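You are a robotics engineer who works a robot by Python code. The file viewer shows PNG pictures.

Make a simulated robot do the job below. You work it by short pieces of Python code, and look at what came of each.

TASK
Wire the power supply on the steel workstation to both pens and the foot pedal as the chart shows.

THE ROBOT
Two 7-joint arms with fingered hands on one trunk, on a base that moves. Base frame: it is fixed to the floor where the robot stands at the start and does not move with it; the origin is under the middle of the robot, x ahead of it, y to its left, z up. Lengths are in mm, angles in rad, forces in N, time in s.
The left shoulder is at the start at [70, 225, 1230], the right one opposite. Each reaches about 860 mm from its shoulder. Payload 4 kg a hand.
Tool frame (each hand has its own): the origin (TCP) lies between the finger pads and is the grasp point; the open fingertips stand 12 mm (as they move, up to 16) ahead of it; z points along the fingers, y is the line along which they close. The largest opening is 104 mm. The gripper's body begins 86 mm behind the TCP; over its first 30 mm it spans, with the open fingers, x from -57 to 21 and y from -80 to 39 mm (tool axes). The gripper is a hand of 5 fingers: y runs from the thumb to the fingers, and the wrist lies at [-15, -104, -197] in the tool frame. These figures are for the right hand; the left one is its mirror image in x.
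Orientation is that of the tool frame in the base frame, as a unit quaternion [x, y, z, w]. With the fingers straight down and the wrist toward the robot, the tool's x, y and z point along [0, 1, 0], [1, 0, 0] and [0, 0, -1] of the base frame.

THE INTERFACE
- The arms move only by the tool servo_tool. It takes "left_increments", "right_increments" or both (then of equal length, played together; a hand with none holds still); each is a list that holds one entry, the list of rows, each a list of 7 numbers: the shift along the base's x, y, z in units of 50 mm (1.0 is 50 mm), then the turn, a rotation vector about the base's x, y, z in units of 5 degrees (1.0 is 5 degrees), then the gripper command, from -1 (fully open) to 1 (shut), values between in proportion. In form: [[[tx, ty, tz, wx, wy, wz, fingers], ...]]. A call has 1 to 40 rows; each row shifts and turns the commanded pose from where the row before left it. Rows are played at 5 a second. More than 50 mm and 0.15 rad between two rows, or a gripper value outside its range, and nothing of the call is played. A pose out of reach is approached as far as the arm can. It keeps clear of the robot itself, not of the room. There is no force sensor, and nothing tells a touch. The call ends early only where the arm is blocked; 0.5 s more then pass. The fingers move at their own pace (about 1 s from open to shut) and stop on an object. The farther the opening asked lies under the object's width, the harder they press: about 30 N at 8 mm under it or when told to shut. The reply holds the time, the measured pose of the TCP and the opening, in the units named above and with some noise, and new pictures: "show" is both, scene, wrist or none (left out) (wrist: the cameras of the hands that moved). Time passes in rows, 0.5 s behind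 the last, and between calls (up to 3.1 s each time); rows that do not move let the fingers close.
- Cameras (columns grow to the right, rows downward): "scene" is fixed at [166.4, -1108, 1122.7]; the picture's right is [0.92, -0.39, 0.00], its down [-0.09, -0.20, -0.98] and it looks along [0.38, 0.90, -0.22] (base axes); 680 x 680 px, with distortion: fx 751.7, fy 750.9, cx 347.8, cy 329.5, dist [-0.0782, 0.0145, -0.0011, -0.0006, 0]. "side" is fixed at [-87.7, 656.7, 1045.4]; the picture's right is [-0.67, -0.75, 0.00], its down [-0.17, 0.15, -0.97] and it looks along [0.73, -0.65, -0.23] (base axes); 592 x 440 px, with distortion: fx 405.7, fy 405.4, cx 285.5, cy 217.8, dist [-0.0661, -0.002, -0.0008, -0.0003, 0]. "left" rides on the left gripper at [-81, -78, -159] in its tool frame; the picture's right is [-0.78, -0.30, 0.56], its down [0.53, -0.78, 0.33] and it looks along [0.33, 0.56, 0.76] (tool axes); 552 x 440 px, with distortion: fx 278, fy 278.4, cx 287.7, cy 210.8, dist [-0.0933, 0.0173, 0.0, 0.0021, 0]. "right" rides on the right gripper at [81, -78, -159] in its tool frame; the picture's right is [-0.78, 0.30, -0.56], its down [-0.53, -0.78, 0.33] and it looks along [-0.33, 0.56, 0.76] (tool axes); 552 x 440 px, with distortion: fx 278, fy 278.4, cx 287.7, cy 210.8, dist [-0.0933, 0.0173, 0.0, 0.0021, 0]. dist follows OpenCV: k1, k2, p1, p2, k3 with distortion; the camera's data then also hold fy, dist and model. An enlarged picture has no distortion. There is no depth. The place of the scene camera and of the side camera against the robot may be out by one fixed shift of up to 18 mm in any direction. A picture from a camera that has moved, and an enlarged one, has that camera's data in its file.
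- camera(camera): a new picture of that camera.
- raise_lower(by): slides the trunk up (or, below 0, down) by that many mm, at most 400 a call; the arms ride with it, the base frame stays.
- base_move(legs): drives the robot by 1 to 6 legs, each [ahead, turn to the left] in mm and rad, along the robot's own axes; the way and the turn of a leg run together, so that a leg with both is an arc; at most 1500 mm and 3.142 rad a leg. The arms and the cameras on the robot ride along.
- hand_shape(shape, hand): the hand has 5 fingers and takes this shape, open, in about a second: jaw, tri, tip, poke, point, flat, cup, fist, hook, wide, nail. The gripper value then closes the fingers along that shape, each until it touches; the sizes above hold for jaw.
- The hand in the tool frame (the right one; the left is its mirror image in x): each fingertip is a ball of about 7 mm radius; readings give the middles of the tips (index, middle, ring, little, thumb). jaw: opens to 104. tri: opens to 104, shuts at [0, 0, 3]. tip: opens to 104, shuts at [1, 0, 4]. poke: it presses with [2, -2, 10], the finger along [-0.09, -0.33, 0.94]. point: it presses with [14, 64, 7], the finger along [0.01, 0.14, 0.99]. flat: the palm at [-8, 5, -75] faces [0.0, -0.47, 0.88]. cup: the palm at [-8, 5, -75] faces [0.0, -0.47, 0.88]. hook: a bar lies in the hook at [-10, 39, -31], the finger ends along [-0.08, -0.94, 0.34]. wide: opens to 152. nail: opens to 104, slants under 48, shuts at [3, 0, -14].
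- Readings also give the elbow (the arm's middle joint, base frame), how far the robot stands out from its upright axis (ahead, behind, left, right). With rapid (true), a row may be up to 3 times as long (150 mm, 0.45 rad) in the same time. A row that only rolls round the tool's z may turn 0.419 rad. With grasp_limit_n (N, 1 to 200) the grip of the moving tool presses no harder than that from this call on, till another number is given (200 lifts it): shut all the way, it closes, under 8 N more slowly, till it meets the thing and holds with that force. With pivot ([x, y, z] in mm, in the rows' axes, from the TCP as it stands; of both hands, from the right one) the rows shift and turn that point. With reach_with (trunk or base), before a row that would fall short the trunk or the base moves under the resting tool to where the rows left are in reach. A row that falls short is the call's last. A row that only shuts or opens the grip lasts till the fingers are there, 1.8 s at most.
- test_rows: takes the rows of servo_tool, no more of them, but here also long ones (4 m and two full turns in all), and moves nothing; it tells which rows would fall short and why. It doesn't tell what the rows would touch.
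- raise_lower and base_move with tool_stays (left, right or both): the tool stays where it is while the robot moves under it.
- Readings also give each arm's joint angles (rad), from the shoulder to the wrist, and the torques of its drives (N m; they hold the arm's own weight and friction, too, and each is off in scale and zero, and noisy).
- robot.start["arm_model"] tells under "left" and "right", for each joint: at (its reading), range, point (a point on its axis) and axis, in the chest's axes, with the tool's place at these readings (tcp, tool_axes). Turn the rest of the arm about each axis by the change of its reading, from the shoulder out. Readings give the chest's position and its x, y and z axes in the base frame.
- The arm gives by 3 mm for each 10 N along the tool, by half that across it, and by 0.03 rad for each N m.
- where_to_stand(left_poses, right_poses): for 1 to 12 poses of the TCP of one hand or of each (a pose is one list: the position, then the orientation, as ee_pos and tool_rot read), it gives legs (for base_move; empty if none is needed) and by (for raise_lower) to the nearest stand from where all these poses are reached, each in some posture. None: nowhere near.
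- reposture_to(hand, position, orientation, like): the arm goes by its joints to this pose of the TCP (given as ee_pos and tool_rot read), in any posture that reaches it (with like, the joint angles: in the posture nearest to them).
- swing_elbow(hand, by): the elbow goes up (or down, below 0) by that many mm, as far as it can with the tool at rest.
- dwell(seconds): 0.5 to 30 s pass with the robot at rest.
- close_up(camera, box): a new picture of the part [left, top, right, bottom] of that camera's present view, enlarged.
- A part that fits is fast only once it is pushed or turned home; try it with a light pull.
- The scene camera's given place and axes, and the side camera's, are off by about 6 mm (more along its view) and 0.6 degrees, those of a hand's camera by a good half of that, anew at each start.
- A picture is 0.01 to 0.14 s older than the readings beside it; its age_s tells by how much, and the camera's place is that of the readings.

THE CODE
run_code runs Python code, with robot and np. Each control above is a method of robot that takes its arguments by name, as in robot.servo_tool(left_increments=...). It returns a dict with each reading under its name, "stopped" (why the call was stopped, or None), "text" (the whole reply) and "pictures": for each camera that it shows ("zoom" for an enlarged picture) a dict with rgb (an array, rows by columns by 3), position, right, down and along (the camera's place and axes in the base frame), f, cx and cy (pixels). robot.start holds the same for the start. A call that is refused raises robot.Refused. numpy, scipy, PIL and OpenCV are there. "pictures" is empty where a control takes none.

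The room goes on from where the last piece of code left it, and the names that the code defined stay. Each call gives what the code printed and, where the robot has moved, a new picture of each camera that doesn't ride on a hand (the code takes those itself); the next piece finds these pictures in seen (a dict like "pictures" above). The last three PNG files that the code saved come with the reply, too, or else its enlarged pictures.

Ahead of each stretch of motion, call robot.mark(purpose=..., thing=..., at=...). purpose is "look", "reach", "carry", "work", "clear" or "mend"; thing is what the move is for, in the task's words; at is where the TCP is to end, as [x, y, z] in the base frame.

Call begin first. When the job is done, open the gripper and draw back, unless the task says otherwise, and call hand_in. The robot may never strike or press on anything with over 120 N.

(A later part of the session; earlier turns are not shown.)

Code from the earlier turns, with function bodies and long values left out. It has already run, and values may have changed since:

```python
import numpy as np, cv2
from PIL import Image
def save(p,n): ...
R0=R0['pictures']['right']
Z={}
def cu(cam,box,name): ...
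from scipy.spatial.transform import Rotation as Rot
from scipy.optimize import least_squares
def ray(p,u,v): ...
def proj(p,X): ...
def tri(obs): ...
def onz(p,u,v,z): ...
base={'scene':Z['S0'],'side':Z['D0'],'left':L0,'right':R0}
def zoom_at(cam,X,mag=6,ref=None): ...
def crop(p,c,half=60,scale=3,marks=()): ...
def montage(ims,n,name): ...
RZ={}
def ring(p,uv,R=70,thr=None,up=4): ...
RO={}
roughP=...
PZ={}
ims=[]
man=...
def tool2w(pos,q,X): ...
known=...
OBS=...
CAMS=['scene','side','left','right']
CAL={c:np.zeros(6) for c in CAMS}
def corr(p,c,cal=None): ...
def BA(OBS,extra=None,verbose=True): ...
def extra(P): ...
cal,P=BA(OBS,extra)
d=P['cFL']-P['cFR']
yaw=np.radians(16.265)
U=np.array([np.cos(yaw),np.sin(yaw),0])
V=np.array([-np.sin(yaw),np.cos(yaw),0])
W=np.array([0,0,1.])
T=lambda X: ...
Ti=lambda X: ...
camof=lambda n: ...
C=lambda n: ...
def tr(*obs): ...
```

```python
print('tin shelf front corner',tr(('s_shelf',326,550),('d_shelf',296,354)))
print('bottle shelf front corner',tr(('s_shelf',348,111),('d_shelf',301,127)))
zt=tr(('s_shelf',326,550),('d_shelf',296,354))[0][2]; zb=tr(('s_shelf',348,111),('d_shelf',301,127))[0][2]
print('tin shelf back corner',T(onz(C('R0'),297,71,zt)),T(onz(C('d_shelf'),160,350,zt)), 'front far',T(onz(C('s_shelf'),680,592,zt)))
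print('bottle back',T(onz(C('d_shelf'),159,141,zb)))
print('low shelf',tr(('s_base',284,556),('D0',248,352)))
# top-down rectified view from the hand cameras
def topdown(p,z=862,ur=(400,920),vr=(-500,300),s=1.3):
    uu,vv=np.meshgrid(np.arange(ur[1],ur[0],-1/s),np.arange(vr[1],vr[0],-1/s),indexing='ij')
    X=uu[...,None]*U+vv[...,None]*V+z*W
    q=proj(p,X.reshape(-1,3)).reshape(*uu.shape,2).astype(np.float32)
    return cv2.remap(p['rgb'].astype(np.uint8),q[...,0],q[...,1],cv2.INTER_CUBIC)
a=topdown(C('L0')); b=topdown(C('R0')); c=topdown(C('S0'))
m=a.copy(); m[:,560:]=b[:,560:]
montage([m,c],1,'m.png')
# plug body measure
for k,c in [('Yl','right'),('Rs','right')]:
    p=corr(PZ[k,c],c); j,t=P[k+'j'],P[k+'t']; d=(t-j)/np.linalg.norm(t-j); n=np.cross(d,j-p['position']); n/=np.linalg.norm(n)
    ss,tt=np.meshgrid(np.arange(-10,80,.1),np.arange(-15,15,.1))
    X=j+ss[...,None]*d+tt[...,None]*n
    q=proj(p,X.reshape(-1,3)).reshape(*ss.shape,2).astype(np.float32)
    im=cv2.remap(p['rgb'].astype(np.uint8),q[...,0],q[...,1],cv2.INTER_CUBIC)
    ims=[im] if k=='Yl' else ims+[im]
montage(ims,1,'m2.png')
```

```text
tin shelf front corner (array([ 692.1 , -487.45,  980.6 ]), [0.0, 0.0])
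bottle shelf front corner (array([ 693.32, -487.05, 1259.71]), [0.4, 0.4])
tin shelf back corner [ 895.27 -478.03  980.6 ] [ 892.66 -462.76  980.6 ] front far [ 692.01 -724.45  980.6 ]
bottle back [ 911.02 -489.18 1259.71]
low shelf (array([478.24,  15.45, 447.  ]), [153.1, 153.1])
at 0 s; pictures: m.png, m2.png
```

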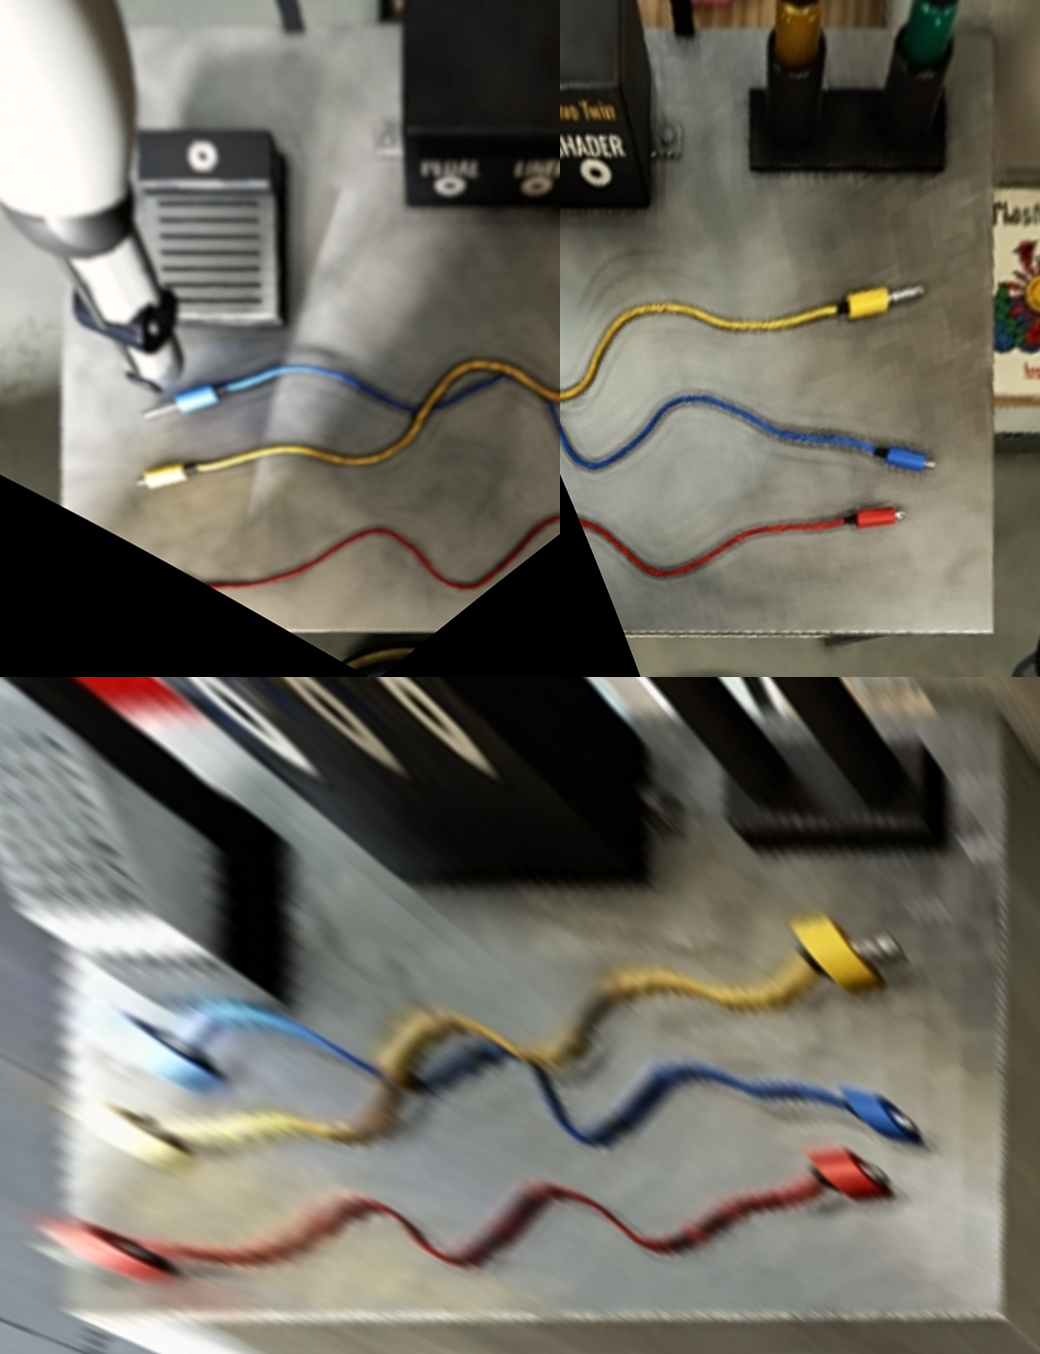

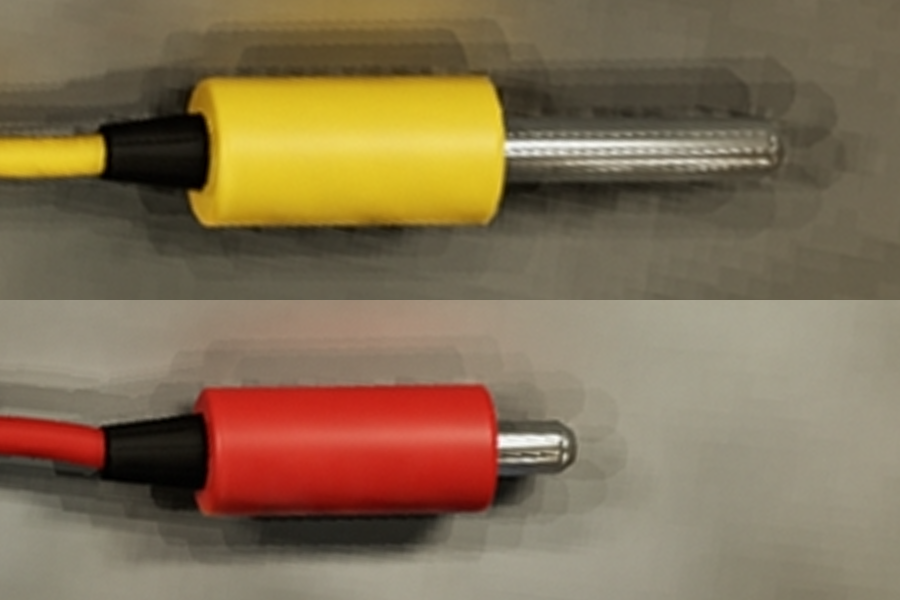

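```python
robot.mark(purpose='reach',thing='yellow lead, long plug',at=[757,-159,870])
r=robot.hand_shape(shape='tip',hand='right'); print(r['text'])
LAST=r
cu('scene',[290,10,450,170],'s_hand')
cu('side',[355,30,425,100],'d_hand')
p=robot.camera(camera='right')['pictures']['right']; Z['R1']=p; save(p,'r1.png')
```

```text
clock: 0.9
left_ee_pos: [590.6, 205.8, 1155.4]
left_tool_rot: [0.707, 0.707, 0.0, 0.0]
left_grip_width: 104.1
left_shape: jaw
left_fingertips: [[-6.1, 58.1, 3.4], [10.8, 58.8, 3.7], [27.7, 59.8, 0.1], [43.1, 56.3, -19.8], [-0.3, -59.6, 1.4]]
left_joint angles: [1.278, 0.656, -0.759, 1.784, 0.901, -1.796, 0.745]
left_joint torques: [17.32, 2.0, 6.38, 1.23, -0.46, 0.7, 0.03]
left_elbow: [334.2, 412.0, 1167.6]
right_ee_pos: [552.9, -238.3, 1126.2]
right_tool_rot: [0.707, 0.707, 0.0, -0.001]
right_grip_width: 102.9
right_shape: tip
right_fingertips: [[1.0, 57.9, 3.2], [-9.0, -3.8, -42.3], [-25.2, -6.9, -52.2], [-36.7, -8.0, -56.5], [-0.7, -58.7, 2.4]]
right_joint angles: [1.728, 1.009, -1.466, 1.96, 1.21, -1.384, 0.972]
right_joint torques: [13.02, -0.85, 9.06, -1.16, -0.6, 0.47, -0.06]
right_elbow: [262.1, -492.9, 1263.6]
trunk travel left (down, up): [-725.0, 215.0]
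robot x, y, heading: [-2.5, -3.3, 0.003]
stands out: [666.0, 270.0, 496.0, 563.0]
chest position: [-0.3, 1.4, 1229.5]
chest axes: [[1.0, 0.0, -0.0001], [0.0, 1.0, 0.0], [0.0001, 0.0, 1.0]]
at 1 s; pictures: scene, side, s_hand.png, d_hand.png, r1.png
```

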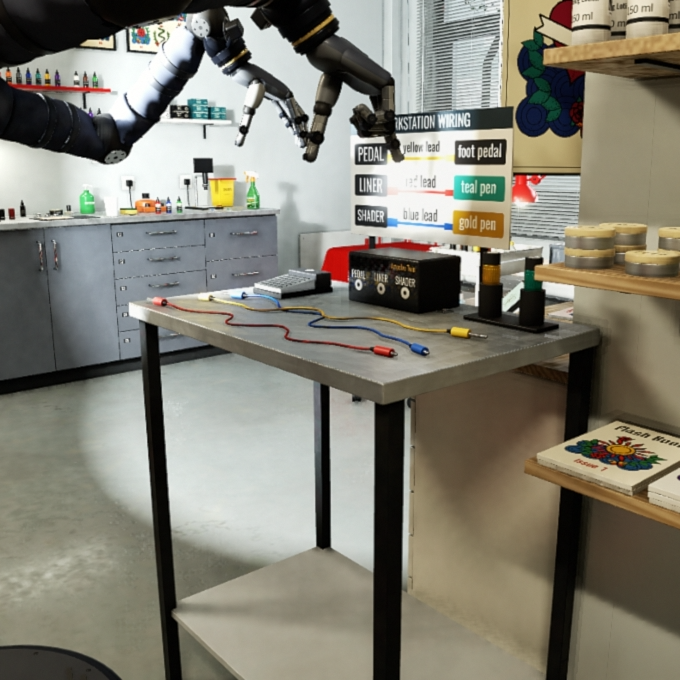

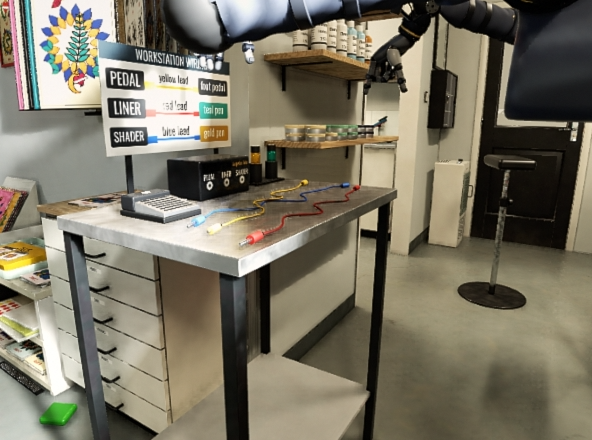

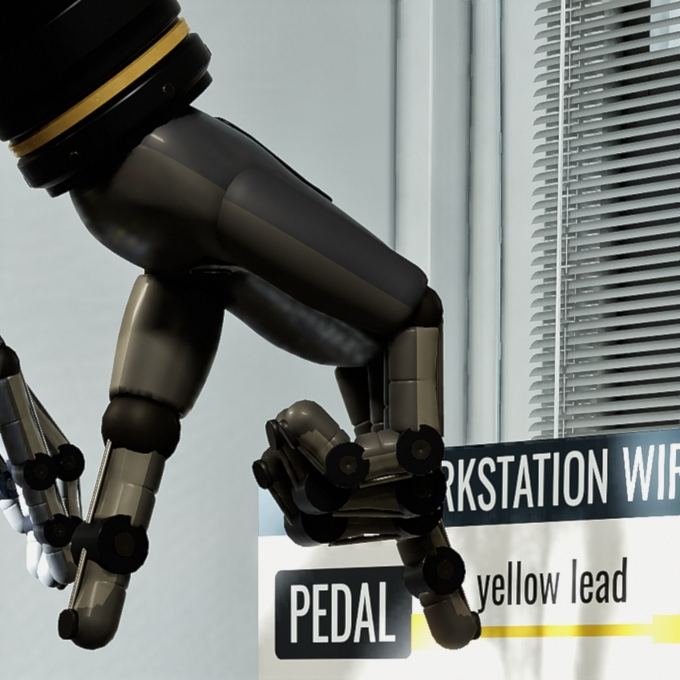

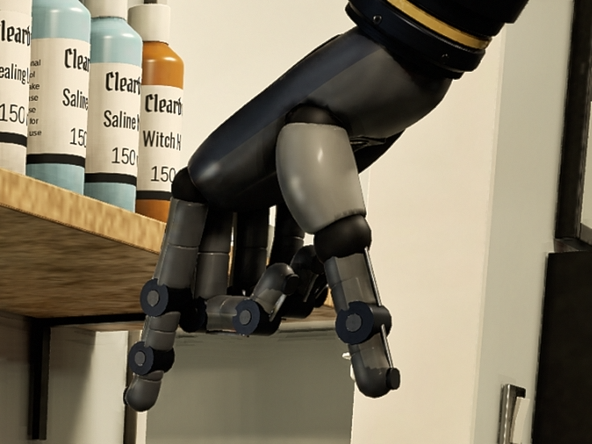

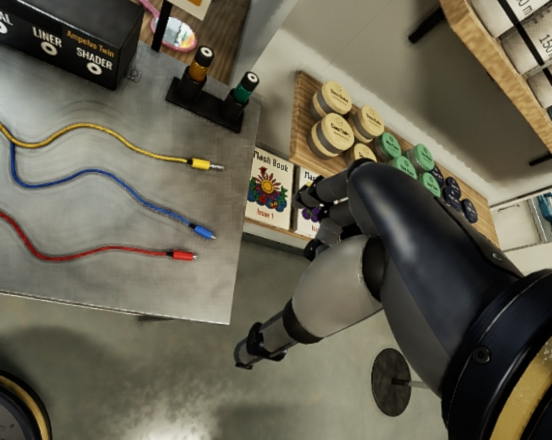

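```python
AM=robot.start['arm_model']
def fk(h,q):
    m=AM[h]; R=np.eye(3); t=np.zeros(3); pts=[];ax=[]
    for i in range(7):
        a=np.array(m['axis'][i]); a/=np.linalg.norm(a); p=np.array(m['point'][i])
        pts.append(R@p+t); ax.append(R@a)
        Ri=Rot.from_rotvec(a*(q[i]-m['at'][i])).as_matrix()
        t=R@(p-Ri@p)+t; R=R@Ri
    return R@np.array(m['tcp'])+t, R@np.array(m['tool_axes']).T, np.array(pts), np.array(ax)
def ik(h,pos,Rm,q0,chest,wq=0.02):
    cp,cR=chest; pos=cR.T@(pos-cp); Rm=cR.T@Rm
    lo,hi=np.array(AM[h]['range']).T
    def f(q):
        p,R,_,_=fk(h,q)
        return np.r_[(p-pos)/10,Rot.from_matrix(R@Rm.T).as_rotvec()*20,wq*(q-q0),0.1*((q-(lo+hi)/2)/((hi-lo)/2))**6]
    s=least_squares(f,np.clip(q0,lo+.01,hi-.01),bounds=(lo,hi))
    return s.x,np.linalg.norm(s.fun[:6]),np.min(np.minimum(s.x-lo,hi-s.x))
TH=np.radians(45)
def toolR(h,a,y,th=TH):
    # a: plug axis (to the tip), y: thumb->index; little-finger side leads
    a=np.array(a,float); a/=np.linalg.norm(a); y=np.array(y,float); y-=a*(a@y); y/=np.linalg.norm(y)
    s=1 if h=='right' else -1
    b=s*np.cross(a,y)
    z=np.sin(th)*a-np.cos(th)*b
    return np.array([np.cross(y,z),y,z]).T
hd=lambda deg: np.cos(np.radians(deg))*U+np.sin(np.radians(deg))*V
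def pickR(h,a):
    a=np.array([a[0],a[1],0.]); a/=np.linalg.norm(a)
    return toolR(h,a,np.cross(W,a)*(1 if h=='right' else -1))
def plug0(k):
    d=P[k+'t']-P[k+'j']; d[2]=0; d/=np.linalg.norm(d); return P[k+'j']+d*24,d
poses={}
for k,h in [('Yl','right'),('Bs','right'),('Rs','right'),('Bl','left'),('Rl','left'),('Ys','left')]:
    c,d=plug0(k); poses[k]=(h,c,pickR(h,d))
poses['pedalS']=('right',P['pedalS']-18*U,pickR('right',U))
poses['shader']=('left',P['shader']-18*U,pickR('left',U))
poses['liner']=('left',P['liner']-18*U,pickR('left',U))
for yw in (-30,-55):
    poses[f'gold{yw}']=('right',P['gold']+18*W,toolR('right',-W,hd(yw)))
    poses[f'teal{yw}']=('right',P['teal']+18*W,toolR('right',-W,hd(yw)))
for yw in (0,30): poses[f'foot{yw}']=('left',P['foot']+18*W,toolR('left',-W,hd(yw)))
for (bx,by,hh,dz) in [(0,0,0,0),(110,0,0,0),(110,15,16,0),(110,15,16,-60)]:
    ch=(np.array([bx,by,1230+dz]),Rot.from_euler('z',hh,degrees=True).as_matrix()); print('--',bx,by,hh,dz)
    for k,(h,p,Rm) in poses.items():
        q,e,mg=ik(h,p,Rm,np.array(AM[h]['at']),ch)
        pts=fk(h,q)[2]@ch[1].T+ch[0]
        print(f'{k:8s}',h[0],q,'err %.2f mg %.2f'%(e,mg),'elbow',T(pts[3]).round(),'wrist',T(pts[5]).round())
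```

```text
-- 0 0 0 0
Yl       r [ 1.25  0.23 -1.69  0.94  0.35 -0.92  0.53] err 0.00 mg 0.63 elbow [ 284. -376. 1124.] wrist [ 553. -263. 1018.]
Bs       r [ 1.27  0.38 -1.78  1.3   0.4  -1.46  0.92] err 0.00 mg 0.55 elbow [ 262. -418. 1134.] wrist [ 493. -246. 1018.]
Rs       r [ 1.19  0.61 -1.73  1.7   0.19 -1.37  0.79] err 0.00 mg 0.64 elbow [ 206. -473. 1121.] wrist [ 402. -256. 1017.]
Bl       l [ 1.46  0.44 -2.09  1.4   0.92 -1.74  1.45] err 0.00 mg 0.26 elbow [ 456.  233. 1187.] wrist [ 553.   -9. 1018.]
Rl       l [ 1.56  0.53 -2.34  2.09  0.85 -1.86  1.87] err 0.00 mg 0.15 elbow [ 453.  264. 1213.] wrist [ 370.   37. 1018.]
Ys       l [ 1.51  0.55 -2.18  1.72  0.88 -1.79  1.61] err 0.00 mg 0.22 elbow [ 452.  267. 1201.] wrist [ 482.   19. 1017.]
pedalS   r [ 1.22 -0.31 -1.25  0.21  1.95 -0.63 -2.14] err 0.02 mg 0.09 elbow [ 317. -203. 1129.] wrist [ 611. -148. 1045.]
shader   l [ 1.13  0.28 -1.35  1.02  0.83 -0.49 -0.62] err 0.00 mg 0.68 elbow [ 432.  184. 1097.] wrist [ 611.  -64. 1045.]
liner    l [ 1.1   0.46 -1.33  1.19  0.86 -0.49 -0.65] err 0.00 mg 0.86 elbow [ 428.  244. 1096.] wrist [ 611.   -2. 1045.]
gold-30  r [ 1.37 -0.01 -1.19  0.13  1.74 -0.49  0.31] err 2.76 mg 0.09 elbow [ 322. -305. 1172.] wrist [ 621. -370. 1117.]
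teal-30  r [ 1.38  0.1  -1.29  0.13  1.97 -0.5   0.16] err 4.58 mg 0.09 elbow [ 312. -339. 1172.] wrist [ 602. -437. 1117.]
gold-55  r [ 1.38 -0.1  -1.4   0.13  1.06 -0.46  1.39] err 0.36 mg 0.09 elbow [ 327. -274. 1173.] wrist [ 631. -309. 1119.]
teal-55  r [ 1.37  0.02 -1.23  0.13  1.11 -0.41  1.13] err 1.71 mg 0.09 elbow [ 320. -313. 1172.] wrist [ 617. -386. 1117.]
foot0    l [ 0.69  0.61 -0.26  1.04  1.25 -0.9   0.26] err 0.00 mg 1.00 elbow [ 363.  321. 1031.] wrist [ 670.  279. 1049.]
foot30   l [ 0.51  0.59 -0.29  1.42  0.44 -0.84  1.3 ] err 0.00 mg 0.99 elbow [326. 325. 997.] wrist [ 609.  207. 1049.]
-- 110 0 0 0
Yl       r [ 1.21  0.46 -1.72  1.52  0.22 -1.25  0.71] err 0.00 mg 0.76 elbow [ 345. -470. 1120.] wrist [ 553. -263. 1018.]
Bs       r [ 1.37  0.49 -1.99  1.76  0.46 -1.68  1.21] err 0.00 mg 0.33 elbow [ 351. -482. 1162.] wrist [ 493. -246. 1018.]
Rs       r [ 1.1   0.72 -1.78  2.07  0.06 -1.63  0.9 ] err 0.00 mg 0.38 elbow [ 275. -525. 1107.] wrist [ 402. -256. 1017.]
Bl       l [ 1.56  0.53 -2.27  1.84  1.01 -1.82  1.8 ] err 0.00 mg 0.19 elbow [ 559.  231. 1215.] wrist [ 553.   -9. 1018.]
Rl       l [ 1.54  0.4  -2.53  2.36  0.95 -1.93  2.31] err 0.00 mg 0.04 elbow [ 564.  192. 1204.] wrist [ 370.   37. 1018.]
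Ys       l [ 1.57  0.57 -2.36  2.09  0.94 -1.87  1.96] err 0.00 mg 0.14 elbow [ 556.  247. 1215.] wrist [ 482.   19. 1017.]
pedalS   r [ 1.26  0.1  -1.7   1.22  1.17 -0.35 -0.84] err 0.00 mg 0.50 elbow [ 407. -368. 1127.] wrist [ 611. -149. 1045.]
shader   l [ 1.03  0.51 -1.39  1.59  0.42 -0.71 -0.16] err 0.00 mg 0.91 elbow [ 523.  232. 1080.] wrist [ 611.  -64. 1045.]
liner    l [ 0.99  0.68 -1.36  1.71  0.45 -0.66 -0.2 ] err 0.00 mg 0.81 elbow [ 507.  288. 1087.] wrist [ 611.   -2. 1045.]
gold-30  r [ 1.25  0.45 -1.32  1.1   1.11 -0.57  1.21] err 0.00 mg 0.85 elbow [ 354. -469. 1138.] wrist [ 653. -387. 1120.]
teal-30  r [ 1.24  0.5  -1.23  0.92  1.44 -0.58  0.78] err 0.00 mg 0.89 elbow [ 343. -482. 1139.] wrist [ 653. -472. 1120.]
gold-55  r [ 1.13  0.37 -1.18  1.27  0.39 -0.96  1.96] err 0.00 mg 0.78 elbow [ 357. -446. 1104.] wrist [ 635. -310. 1120.]
teal-55  r [ 1.17  0.5  -1.21  1.19  0.55 -0.8   1.84] err 0.00 mg 0.90 elbow [ 337. -480. 1122.] wrist [ 635. -394. 1120.]
foot0    l [ 0.25  0.66  0.05  1.56  1.16 -1.    0.42] err 0.00 mg 0.96 elbow [372. 337. 983.] wrist [ 670.  279. 1049.]
foot30   l [ 0.12  0.48  0.08  1.85  0.39 -1.01  1.16] err 0.00 mg 0.66 elbow [331. 299. 943.] wrist [ 609.  207. 1049.]
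-- 110 15 16 0
Yl       r [ 1.15  0.9  -1.69  1.79  0.17 -1.32  0.82] err 0.00 mg 0.69 elbow [ 377. -489. 1137.] wrist [ 553. -263. 1018.]
Bs       r [ 1.31  0.92 -1.98  2.    0.38 -1.75  1.29] err 0.00 mg 0.26 elbow [ 382. -495. 1167.] wrist [ 493. -246. 1018.]
Rs       r [ 0.92  1.11 -1.7   2.26 -0.02 -1.66  1.01] err 0.00 mg 0.25 elbow [ 306. -529. 1129.] wrist [ 402. -256. 1017.]
Bl       l [ 1.54  0.13 -2.22  1.57  1.03 -1.77  1.64] err 0.00 mg 0.24 elbow [ 509.  234. 1207.] wrist [ 553.   -9. 1018.]
Rl       l [ 1.6   0.08 -2.44  2.18  1.01 -1.84  2.12] err 0.00 mg 0.12 elbow [ 511.  220. 1226.] wrist [ 370.   37. 1018.]
Ys       l [ 1.58  0.19 -2.3   1.86  1.   -1.8   1.81] err 0.00 mg 0.21 elbow [ 508.  253. 1220.] wrist [ 482.   19. 1017.]
pedalS   r [ 1.29  0.55 -1.75  1.58  0.67 -0.37 -0.26] err 0.00 mg 0.81 elbow [ 458. -398. 1147.] wrist [ 611. -149. 1045.]
shader   l [ 1.12  0.08 -1.5   1.25  0.58 -0.6  -0.34] err 0.00 mg 0.48 elbow [ 478.  214. 1087.] wrist [ 611.  -64. 1045.]
liner    l [ 1.1   0.26 -1.47  1.41  0.61 -0.59 -0.4 ] err 0.00 mg 0.66 elbow [ 470.  272. 1084.] wrist [ 611.   -2. 1045.]
gold-30  r [ 1.17  0.97 -1.31  1.44  1.   -0.54  1.46] err 0.00 mg 1.08 elbow [ 367. -503. 1155.] wrist [ 653. -387. 1120.]
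teal-30  r [ 1.2   1.04 -1.34  1.27  1.45 -0.46  1.  ] err 0.00 mg 1.23 elbow [ 349. -518. 1167.] wrist [ 653. -472. 1120.]
gold-55  r [ 0.96  0.84 -1.02  1.6   0.39 -1.03  2.06] err 0.00 mg 0.91 elbow [ 374. -477. 1104.] wrist [ 635. -310. 1120.]
teal-55  r [ 1.02  1.   -1.11  1.51  0.54 -0.83  1.99] err 0.00 mg 1.01 elbow [ 347. -510. 1136.] wrist [ 635. -394. 1120.]
foot0    l [ 0.64  0.49 -0.47  1.34  1.16 -0.91  0.44] err 0.00 mg 0.90 elbow [ 372.  356. 1005.] wrist [ 670.  279. 1049.]
foot30   l [ 0.49  0.44 -0.48  1.64  0.34 -0.94  1.34] err 0.00 mg 0.84 elbow [339. 340. 971.] wrist [ 609.  207. 1049.]
-- 110 15 16 -60
Yl       r [ 1.28  0.95 -1.69  1.9   0.29 -1.38  0.75] err 0.00 mg 0.61 elbow [ 375. -500. 1109.] wrist [ 553. -263. 1018.]
Bs       r [ 1.54  0.96 -2.07  2.12  0.52 -1.78  1.27] err 0.00 mg 0.22 elbow [ 381. -502. 1153.] wrist [ 493. -246. 1018.]
Rs       r [ 1.16  1.17 -1.78  2.4   0.13 -1.72  0.98] err 0.00 mg 0.12 elbow [ 310. -538. 1108.] wrist [ 402. -256. 1017.]
Bl       l [ 1.72  0.13 -2.24  1.68  1.18 -1.76  1.64] err 0.00 mg 0.24 elbow [ 508.  234. 1207.] wrist [ 553.   -9. 1018.]
Rl       l [ 1.82  0.06 -2.4   2.31  1.17 -1.78  2.13] err 0.00 mg 0.17 elbow [ 504.  212. 1237.] wrist [ 370.   37. 1018.]
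Ys       l [ 1.77  0.18 -2.31  1.97  1.15 -1.77  1.81] err 0.00 mg 0.23 elbow [ 504.  251. 1222.] wrist [ 482.   19. 1017.]
pedalS   r [ 1.39  0.59 -1.71  1.67  0.84 -0.46 -0.35] err 0.00 mg 0.85 elbow [ 459. -409. 1117.] wrist [ 611. -149. 1045.]
shader   l [ 1.19  0.1  -1.44  1.35  0.66 -0.72 -0.38] err 0.00 mg 0.51 elbow [ 489.  221. 1051.] wrist [ 611.  -64. 1045.]
liner    l [ 1.16  0.28 -1.39  1.5   0.7  -0.72 -0.45] err 0.00 mg 0.68 elbow [ 478.  279. 1043.] wrist [ 611.   -2. 1045.]
gold-30  r [ 1.3   1.   -1.33  1.49  1.09 -0.64  1.43] err 0.00 mg 1.03 elbow [ 367. -509. 1122.] wrist [ 653. -387. 1120.]
teal-30  r [ 1.31  1.07 -1.33  1.32  1.44 -0.58  1.03] err 0.00 mg 1.19 elbow [ 347. -523. 1129.] wrist [ 653. -472. 1120.]
gold-55  r [ 1.13  0.89 -1.1   1.65  0.52 -1.11  2.05] err 0.00 mg 0.87 elbow [ 383. -487. 1083.] wrist [ 635. -310. 1120.]
teal-55  r [ 1.2   1.04 -1.2   1.56  0.67 -0.9   1.95] err 0.00 mg 0.96 elbow [ 350. -518. 1111.] wrist [ 635. -394. 1120.]
foot0    l [ 0.71  0.53 -0.47  1.43  1.14 -1.01  0.56] err 0.00 mg 0.93 elbow [384. 367. 963.] wrist [ 670.  279. 1049.]
foot30   l [ 0.59  0.49 -0.5   1.73  0.41 -1.08  1.39] err 0.00 mg 0.78 elbow [360. 353. 933.] wrist [ 609.  207. 1049.]
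at 1 s; pictures: none, as the robot has not moved
```

```python
robot.mark(purpose='reach',thing='yellow lead, long plug',at=[757,-159,870])
r=robot.base_move(legs=[[100,0.28]]); LAST=r
print(r['text']); print(r['right_ee_pos'],r['right_tool_rot'])
for h in('left','right'):
    p=robot.camera(camera=h)['pictures'][h]; Z[h[0].upper()+'2']=p; save(p,h+'2.png')
```

```text
clock: 2.8
left_ee_pos: [610.0, 372.1, 1156.3]
left_tool_rot: [0.603, 0.798, 0.001, 0.0]
left_grip_width: 103.6
left_shape: jaw
left_fingertips: [[-6.1, 58.1, 3.4], [10.8, 58.8, 3.7], [27.7, 59.8, 0.1], [43.1, 56.3, -19.8], [-0.3, -59.6, 1.4]]
left_joint angles: [1.278, 0.654, -0.759, 1.782, 0.901, -1.796, 0.745]
left_joint torques: [17.15, 2.36, 6.9, 1.71, -0.51, 0.66, -0.01]
left_elbow: [306.5, 505.9, 1166.9]
right_ee_pos: [695.2, -65.7, 1126.6]
right_tool_rot: [0.602, 0.798, 0.001, -0.001]
right_grip_width: 103.7
right_shape: tip
right_fingertips: [[0.9, 58.2, 2.5], [-8.4, -4.6, -47.6], [-24.7, -6.9, -54.7], [-35.8, -8.2, -62.2], [0.0, -60.0, 1.4]]
right_joint angles: [1.728, 1.009, -1.466, 1.96, 1.211, -1.384, 0.972]
right_joint torques: [12.98, -0.33, 8.99, -1.1, -0.61, 0.49, -0.01]
right_elbow: [481.4, -390.1, 1261.2]
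trunk travel left (down, up): [-725.0, 215.0]
robot x, y, heading: [97.2, 14.5, 0.275]
stands out: [666.0, 270.0, 496.0, 563.0]
chest position: [97.7, 13.0, 1230.3]
chest axes: [[0.9618, 0.2739, 0.0004], [-0.2739, 0.9618, 0.0003], [-0.0004, -0.0004, 1.0]]
[695.2, -65.7, 1126.6] [0.602, 0.798, 0.001, -0.001]
at 3 s; pictures: scene, side, left2.png, right2.png
```

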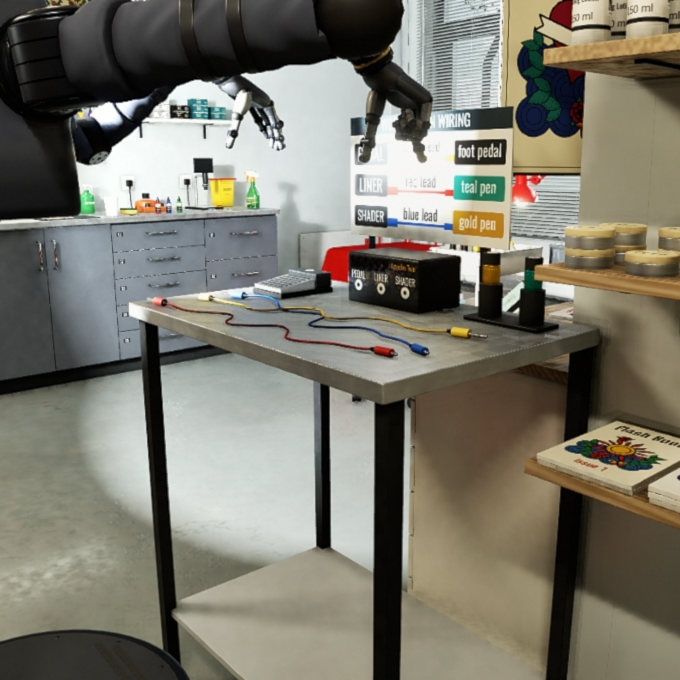

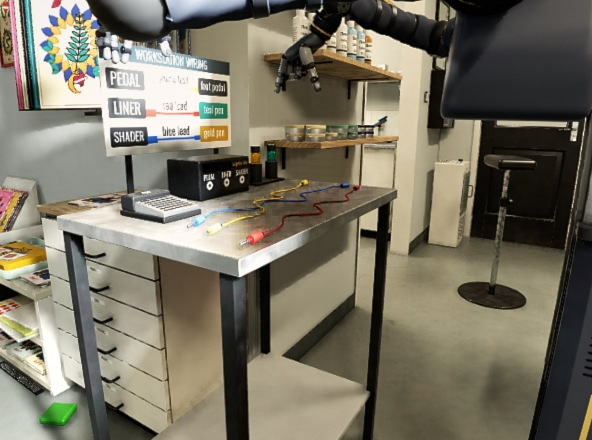

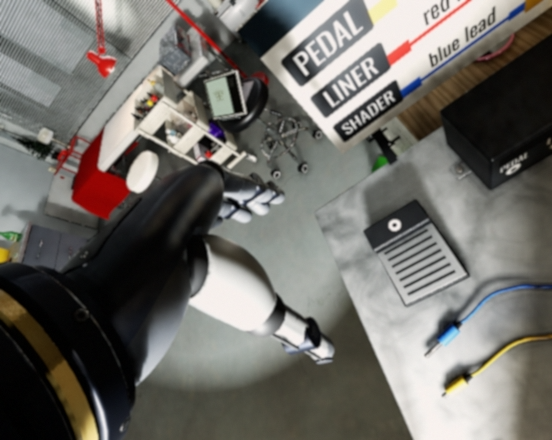

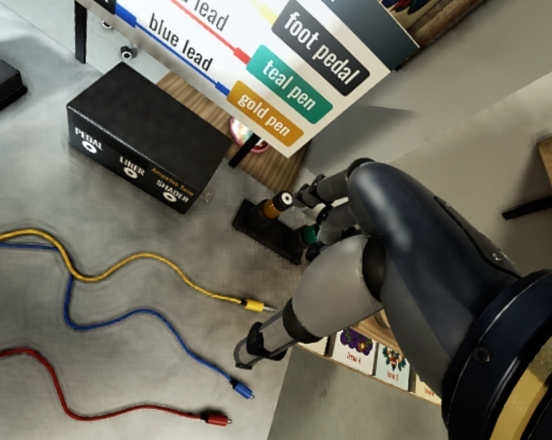

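```python
def zoomX(cam,X,ref=None,mag=6):
    if ref is None: ref=base[cam] if cam in('scene','side') else robot.camera(camera=cam)['pictures'][cam]
    uv=proj(corr(ref,cam),X)
    return zoom_at(cam,uv,mag,ref)
def add_rings(cam,names,R=85):
    ref=robot.camera(camera=cam)['pictures'][cam]
    for k in names:
        p=zoomX(cam,P[k],ref); e=proj(corr(p,cam),P[k]); r=ring(p,e,R=R)
        if r is None: print(cam,k,'none'); continue
        print(cam,k,r[0]-e,r[1]); OBS.append((cam,p,r[0],k,1.0))
add_rings('right',['pedalS','liner','shader','gold']); add_rings('left',['foot','pedalS'])
cal,P=BA(OBS,extra); CAL.update(cal)
for n in P: print(n,T(P[n]))

from scipy.interpolate import CubicSpline, PchipInterpolator
def meas(h,r=None):
    r=r or LAST
    return np.array(r[h+'_ee_pos'],float),Rot.from_quat(r[h+'_tool_rot']).as_matrix()
CMD={h:[*meas(h),-1.0] for h in('left','right')}
gw=lambda w: float(np.clip(1-2*w/104,-1,1))
def plan(h,keys,v=28.,w=0.10,nmin=2,ease=True):
    # keys: list of (pos,R,grip or None); smooth path from the commanded pose through the keys
    p0,R0_,g0=CMD[h]; K=[(p0,R0_,g0)]
    for p,Rm,g in keys: K.append((np.array(p,float),K[-1][1] if Rm is None else Rm,K[-1][2] if g is None else g))
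    s=[0]
    for a,b in zip(K,K[1:]): s.append(s[-1]+max(np.linalg.norm(b[0]-a[0])/v,Rot.from_matrix(b[1]@a[1].T).magnitude()/w,0.3))
    Rmid=Rot.from_matrix(np.array([k[1] for k in K])).mean().as_matrix()
    Y=np.array([np.r_[k[0],Rot.from_matrix(k[1]@Rmid.T).as_rotvec(),k[2]] for k in K])
    f=PchipInterpolator(s,Y)
    n=max(int(np.ceil(s[-1]+(2 if ease else 0))),nmin)
    sp=np.minimum(1,np.minimum(np.arange(n)+.7,np.arange(n)[::-1]+.5)/2.5) if ease else np.ones(n)
    ss=np.r_[0,np.cumsum(sp)]/sp.sum()*s[-1]
    Q=f(ss); rows=[]
    for a,b in zip(Q,Q[1:]):
        dr=(Rot.from_rotvec(b[3:6])*Rot.from_rotvec(a[3:6]).inv()).as_rotvec()
        rows.append([*((b[:3]-a[:3])/50),*(np.degrees(dr)/5),float(np.clip(b[6],-1,1))])
    return [[float(x) for x in r] for r in rows]
def hold(g,n=1): return [[0.,0.,0.,0.,0.,0.,float(g)]]*n
def after(h,rows):
    p,Rm,g=CMD[h]
    for r in rows: p=p+np.array(r[:3])*50; Rm=Rot.from_rotvec(np.radians(np.array(r[3:6])*5)).as_matrix()@Rm; g=r[6]
    return [p,Rm,g]
def test(**rw):
    r=robot.test_rows(**{h+'_increments':[x] for h,x in rw.items()}); print(r['text'])
def go(limit=None,**rw):
    global LAST
    n=max(len(x) for x in rw.values())
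    rw={h:x+hold(x[-1][6],n-len(x)) for h,x in rw.items()}
    kw={h+'_increments':[x] for h,x in rw.items()}
    if limit: kw['grasp_limit_n']=limit
    r=robot.servo_tool(**kw); LAST=r
    if r['stopped']: print('STOPPED',r['stopped'],r['text'])
    for h,x in rw.items():
        CMD[h]=after(h,x); p,Rm=meas(h)
        print(h,'n',n,'t',r['clock'],'T',T(p),'meas-cmd',T(p-CMD[h][0]),'rot',np.degrees(T(Rot.from_matrix(Rm@CMD[h][1].T).as_rotvec())),'w',r[h+'_grip_width'],'q',r[h+'_joint angles'])
        print('  tips',r[h+'_fingertips'][0],r[h+'_fingertips'][4],'tq',r[h+'_joint torques'],'chest z',r['chest position'][2])
    return r
PIN=np.array([0.4,0,3.2])
def pin(h): return PIN*[1 if h=='right' else -1,1,1]
c,d=plug0('Yl'); c=P['Ylj']+d*22; c[2]=868.3
Rg=pickR('right',d); pg=c-Rg@pin('right')
rows=plan('right',[(pg+W*110-d*25,Rg,gw(50)),(pg+W*28,Rg,gw(36))])
print(len(rows),pg); test(right=rows)
```

```text
right pedalS [-0.48  2.01] [34.08 98.8 ]
right liner [-0.96  1.92] [34.95 90.42]
right shader [-0.94  2.19] [35.03 85.38]
right gold [0.33 1.74] [53.06 71.38]
left foot [3.71 1.88] [66.05 73.09]
left pedalS [6.37 1.42] [ 27.69 101.54]
res right Bsj [-1.55  3.25]
res side Rsj [ 4.   -2.87]
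res left Ysj [ 3.56 -0.56]
scene [-4.59  3.32 17.29] [0.38 0.32 0.35]
side [-5.48  2.2  -4.35] [-0.04 -0.1  -0.38]
left [ 1.36  0.24 -3.4 ] [-0.15 -0.04 -0.19]
right [1.46 0.22 0.84] [0.13 0.35 0.03]
shift [-0.42  7.75 -2.81] cost 20.530392083353583
Blj [618.47 121.09 869.15]
Blt [597.63 184.59 868.9 ]
Bsj [ 570.36 -371.56  869.57]
Bst [ 559.61 -417.56  868.76]
Rlj [463.51 149.35 869.39]
Rlt [456.92 218.69 869.43]
Rsj [ 517.52 -348.46  868.45]
Rst [ 522.91 -395.4   869.02]
Ylj [ 676.89 -342.39  869.08]
Ylt [ 691.4  -408.36  869.33]
Ysj [558.1  143.12 868.67]
Yst [547.04 189.03 868.46]
cFL [434.06 249.7  861.05]
cFR [ 434.47 -464.59  861.01]
foot [772.66 127.27 903.39]
gold [ 816.94 -309.45  974.03]
liner [ 756.85 -107.01  896.49]
pedalS [756.76 -45.19 896.48]
shader [ 756.91 -168.9   896.48]
teal [ 817.   -393.37  974.05]
thL [ 566.84   48.24 1153.32]
thR [ 406.59 -367.25 1124.14]
14 [ 755.3  -156.67  870.85]
every row is in reach
right fingertips at the last pose, as now bent (base frame): [[806.0, -129.0, 896.0], [738.0, -134.0, 937.0], [738.0, -140.0, 954.0], [739.0, -143.0, 967.0], [703.0, -186.0, 896.0]]
at 3 s; pictures: scene, side, 073_zoom.png, 075_zoom.png, 076_zoom.png
```

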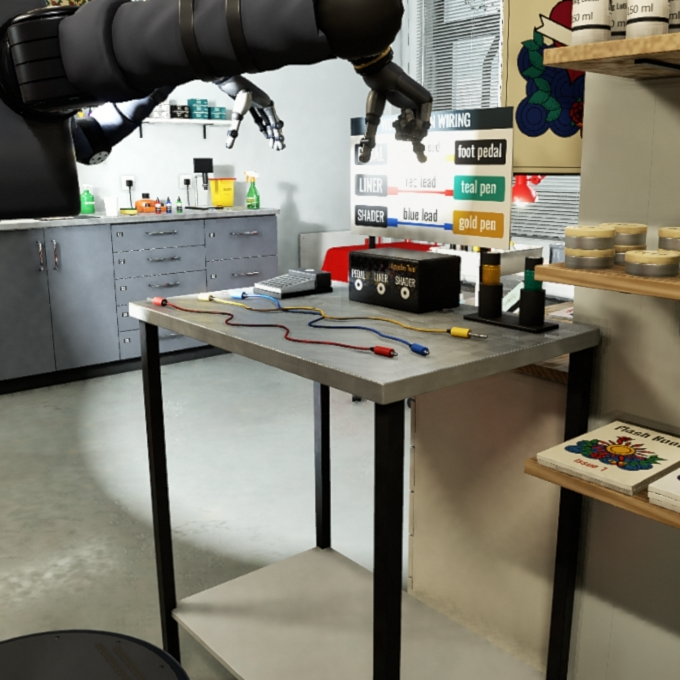

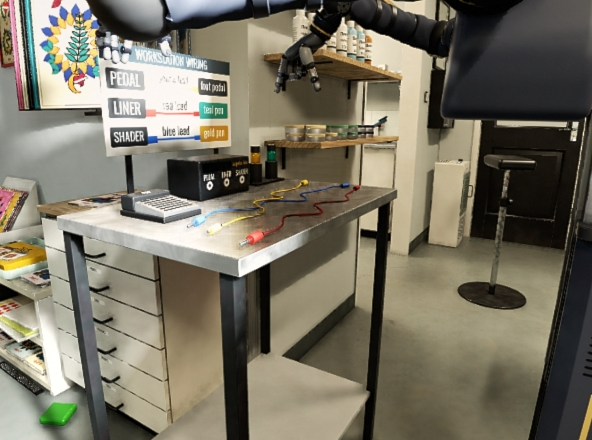

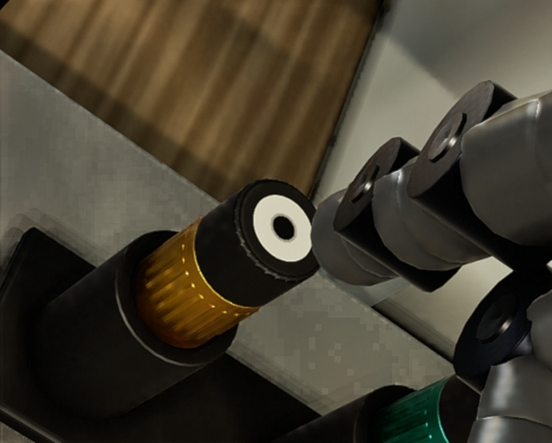

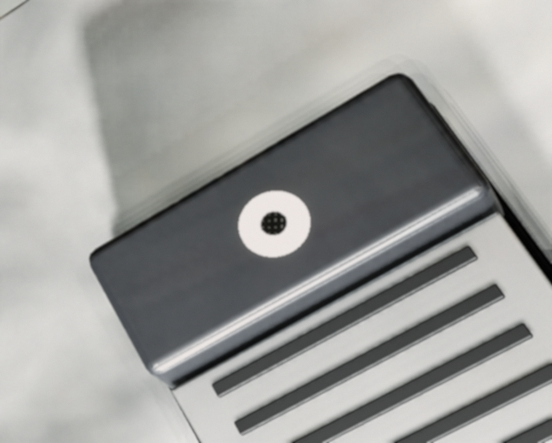

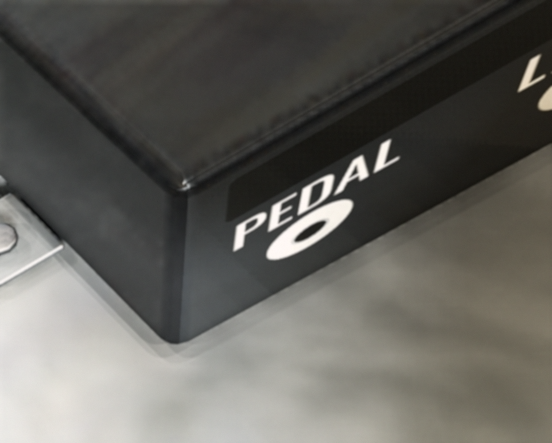

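```python
robot.mark(purpose='reach',thing='yellow lead, long plug',at=[float(x) for x in pg])
go(right=rows)
def look(h,X,name='m.png',half=200,cams=None,marks=None):
    out={};ims=[]
    for c in cams or ['scene','side',h]:
        ref=base[c] if c in('scene','side') else robot.camera(camera=c)['pictures'][c]
        p=zoomX(c,X,ref,6 if c in('scene','side') else 3); out[c]=p
        q=corr(p,c)
        im=p['rgb'].astype(np.uint8).copy()
        for m in (marks if marks is not None else []):
            u,v=proj(q,m); cv2.circle(im,(int(u*16),int(v*16)),28,(255,0,255),-1,cv2.LINE_AA,4)
        ims.append(im); Image.fromarray(im).save(f'look_{c}.png')
    return out
def tipsW(h):
    p,Rm=meas(h); t=np.array(LAST[h+'_fingertips']); return p+Rm@t[0],p+Rm@t[4]
LK=look('right',c+W*14,marks=[*tipsW('right'),P['Ylj'],P['Ylt']])
```

```text
right n 14 t 6.1 T [ 680.63 -361.71  898.3 ] meas-cmd [-0.56  0.24 -0.55] rot [0.11 0.09 0.01] w 33.3 q [1.424, 0.871, -1.957, 1.819, 0.311, -1.304, 0.915]
  tips [-0.1, 24.9, 3.5] [0.5, -24.6, 2.9] tq [14.14, 1.44, 8.53, 0.64, -0.84, -0.29, -0.03] chest z 1228.2
at 6 s; pictures: scene, side, look_scene.png, look_side.png, look_right.png
```

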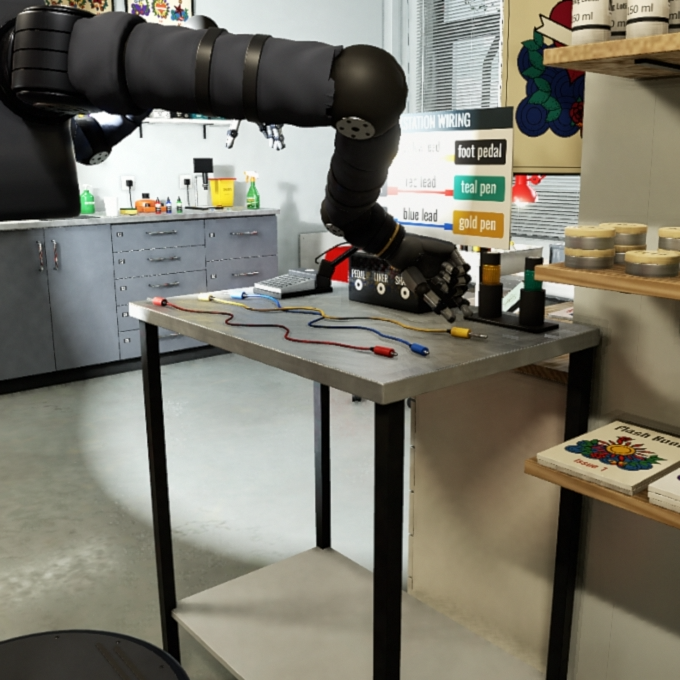

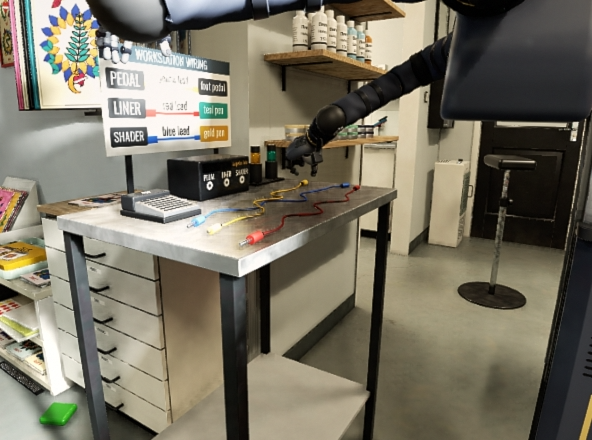

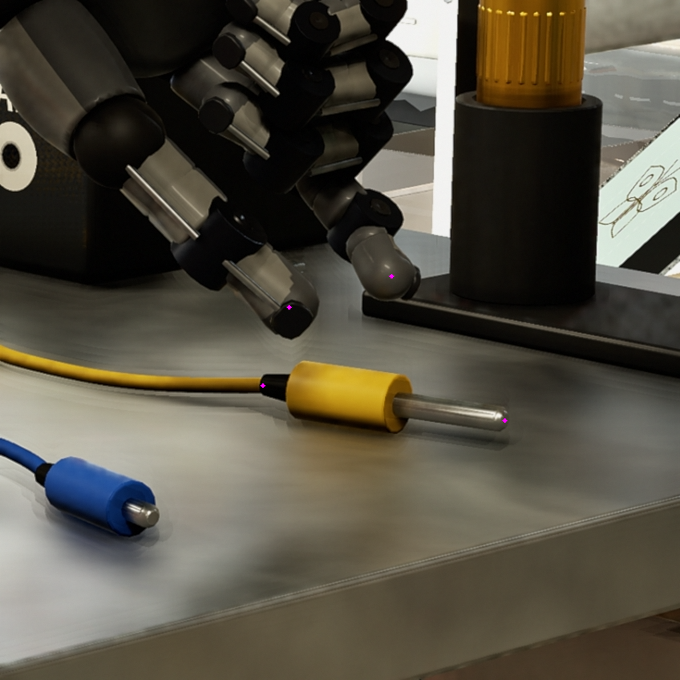

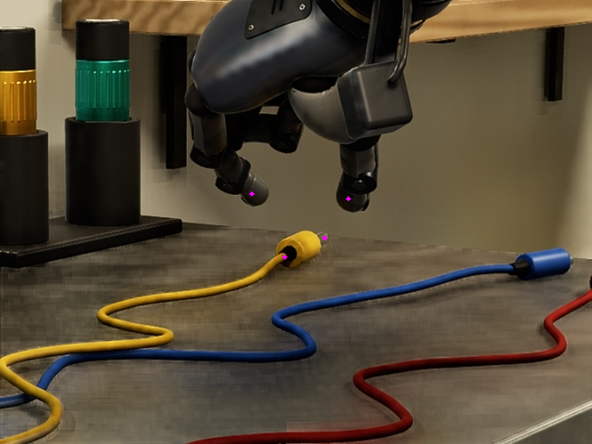

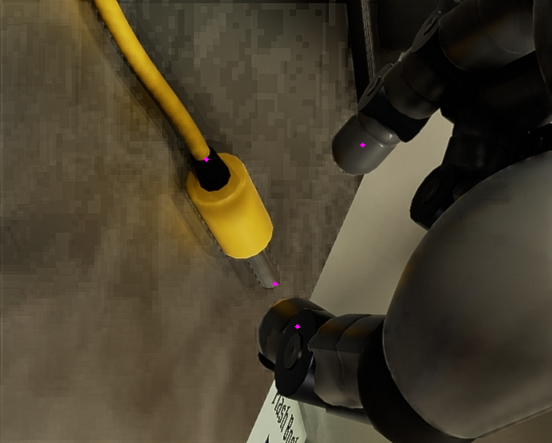

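```python
ti,tt=tipsW('right'); known['i1']=ti; known['t1']=tt
OBS+=[('scene',LK['scene'],np.array([291,308]),'t1',2.5),('scene',LK['scene'],np.array([389,273]),'i1',2.5),
('side',LK['side'],np.array([255,193]),'i1',2),('side',LK['side'],np.array([350,197]),'t1',2),
('right',LK['right'],np.array([358,150]),'i1',3),('right',LK['right'],np.array([290,330]),'t1',4),
('right',LK['right'],np.array([270,285]),'Ylt',2.5),('right',LK['right'],np.array([204,159]),'Ylj',2.5)]
cal,P=BA(OBS,extra); CAL.update(cal)
for n in ['Ylj','Ylt','pedalS','i1','t1']: print(n,T(P[n]))
print(T(ti),T(tt))
_,d=plug0('Yl'); c=P['Ylj']+d*22; c[2]=(P['Ylj'][2]+P['Ylt'][2])/2+0.2
mid=(P['i1']+P['t1']+ti+tt)/4
dl=c-mid; print('delta',T(dl))
p0=CMD['right'][0]+dl
rows=plan('right',[(p0,None,gw(32))],v=12)+hold(1.0)
go(right=rows)
LK=look('right',c,marks=[*tipsW('right')])
```

```text
res right Bsj [-1.77  3.22]
res side Rsj [ 4.49 -3.04]
res left Ysj [ 3.56 -0.51]
scene [-4.21  3.98 16.55] [0.39 0.32 0.35]
side [-5.45  2.66 -4.29] [-0.04 -0.13 -0.36]
left [ 1.41  0.04 -3.08] [-0.15 -0.06 -0.2 ]
right [ 2.27 -0.4   1.3 ] [0.08 0.27 0.  ]
shift [-0.27  7.52 -3.3 ] cost 23.09463626095163
Ylj [ 677.5  -342.64  868.63]
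Ylt [ 691.73 -408.74  868.72]
pedalS [757.31 -45.23 896.04]
i1 [ 704.8  -359.34  895.88]
t1 [ 657.08 -369.64  895.41]
[ 705.49 -358.84  895.86] [ 656.97 -368.65  895.92]
delta [  1.04  -0.03 -26.9 ]
right n 6 t 8.3 T [ 681.59 -360.95  871.3 ] meas-cmd [-0.64  1.03 -0.65] rot [0.11 0.09 0.01] w 10.4 q [1.367, 0.846, -1.96, 1.766, 0.265, -1.279, 0.951]
  tips [0.5, 14.1, 3.9] [0.0, -14.0, 3.8] tq [14.16, 1.89, 7.82, 0.56, -0.77, -0.3, 0.02] chest z 1228.2
at 8 s; pictures: scene, side, look_scene.png, look_side.png, look_right.png
```

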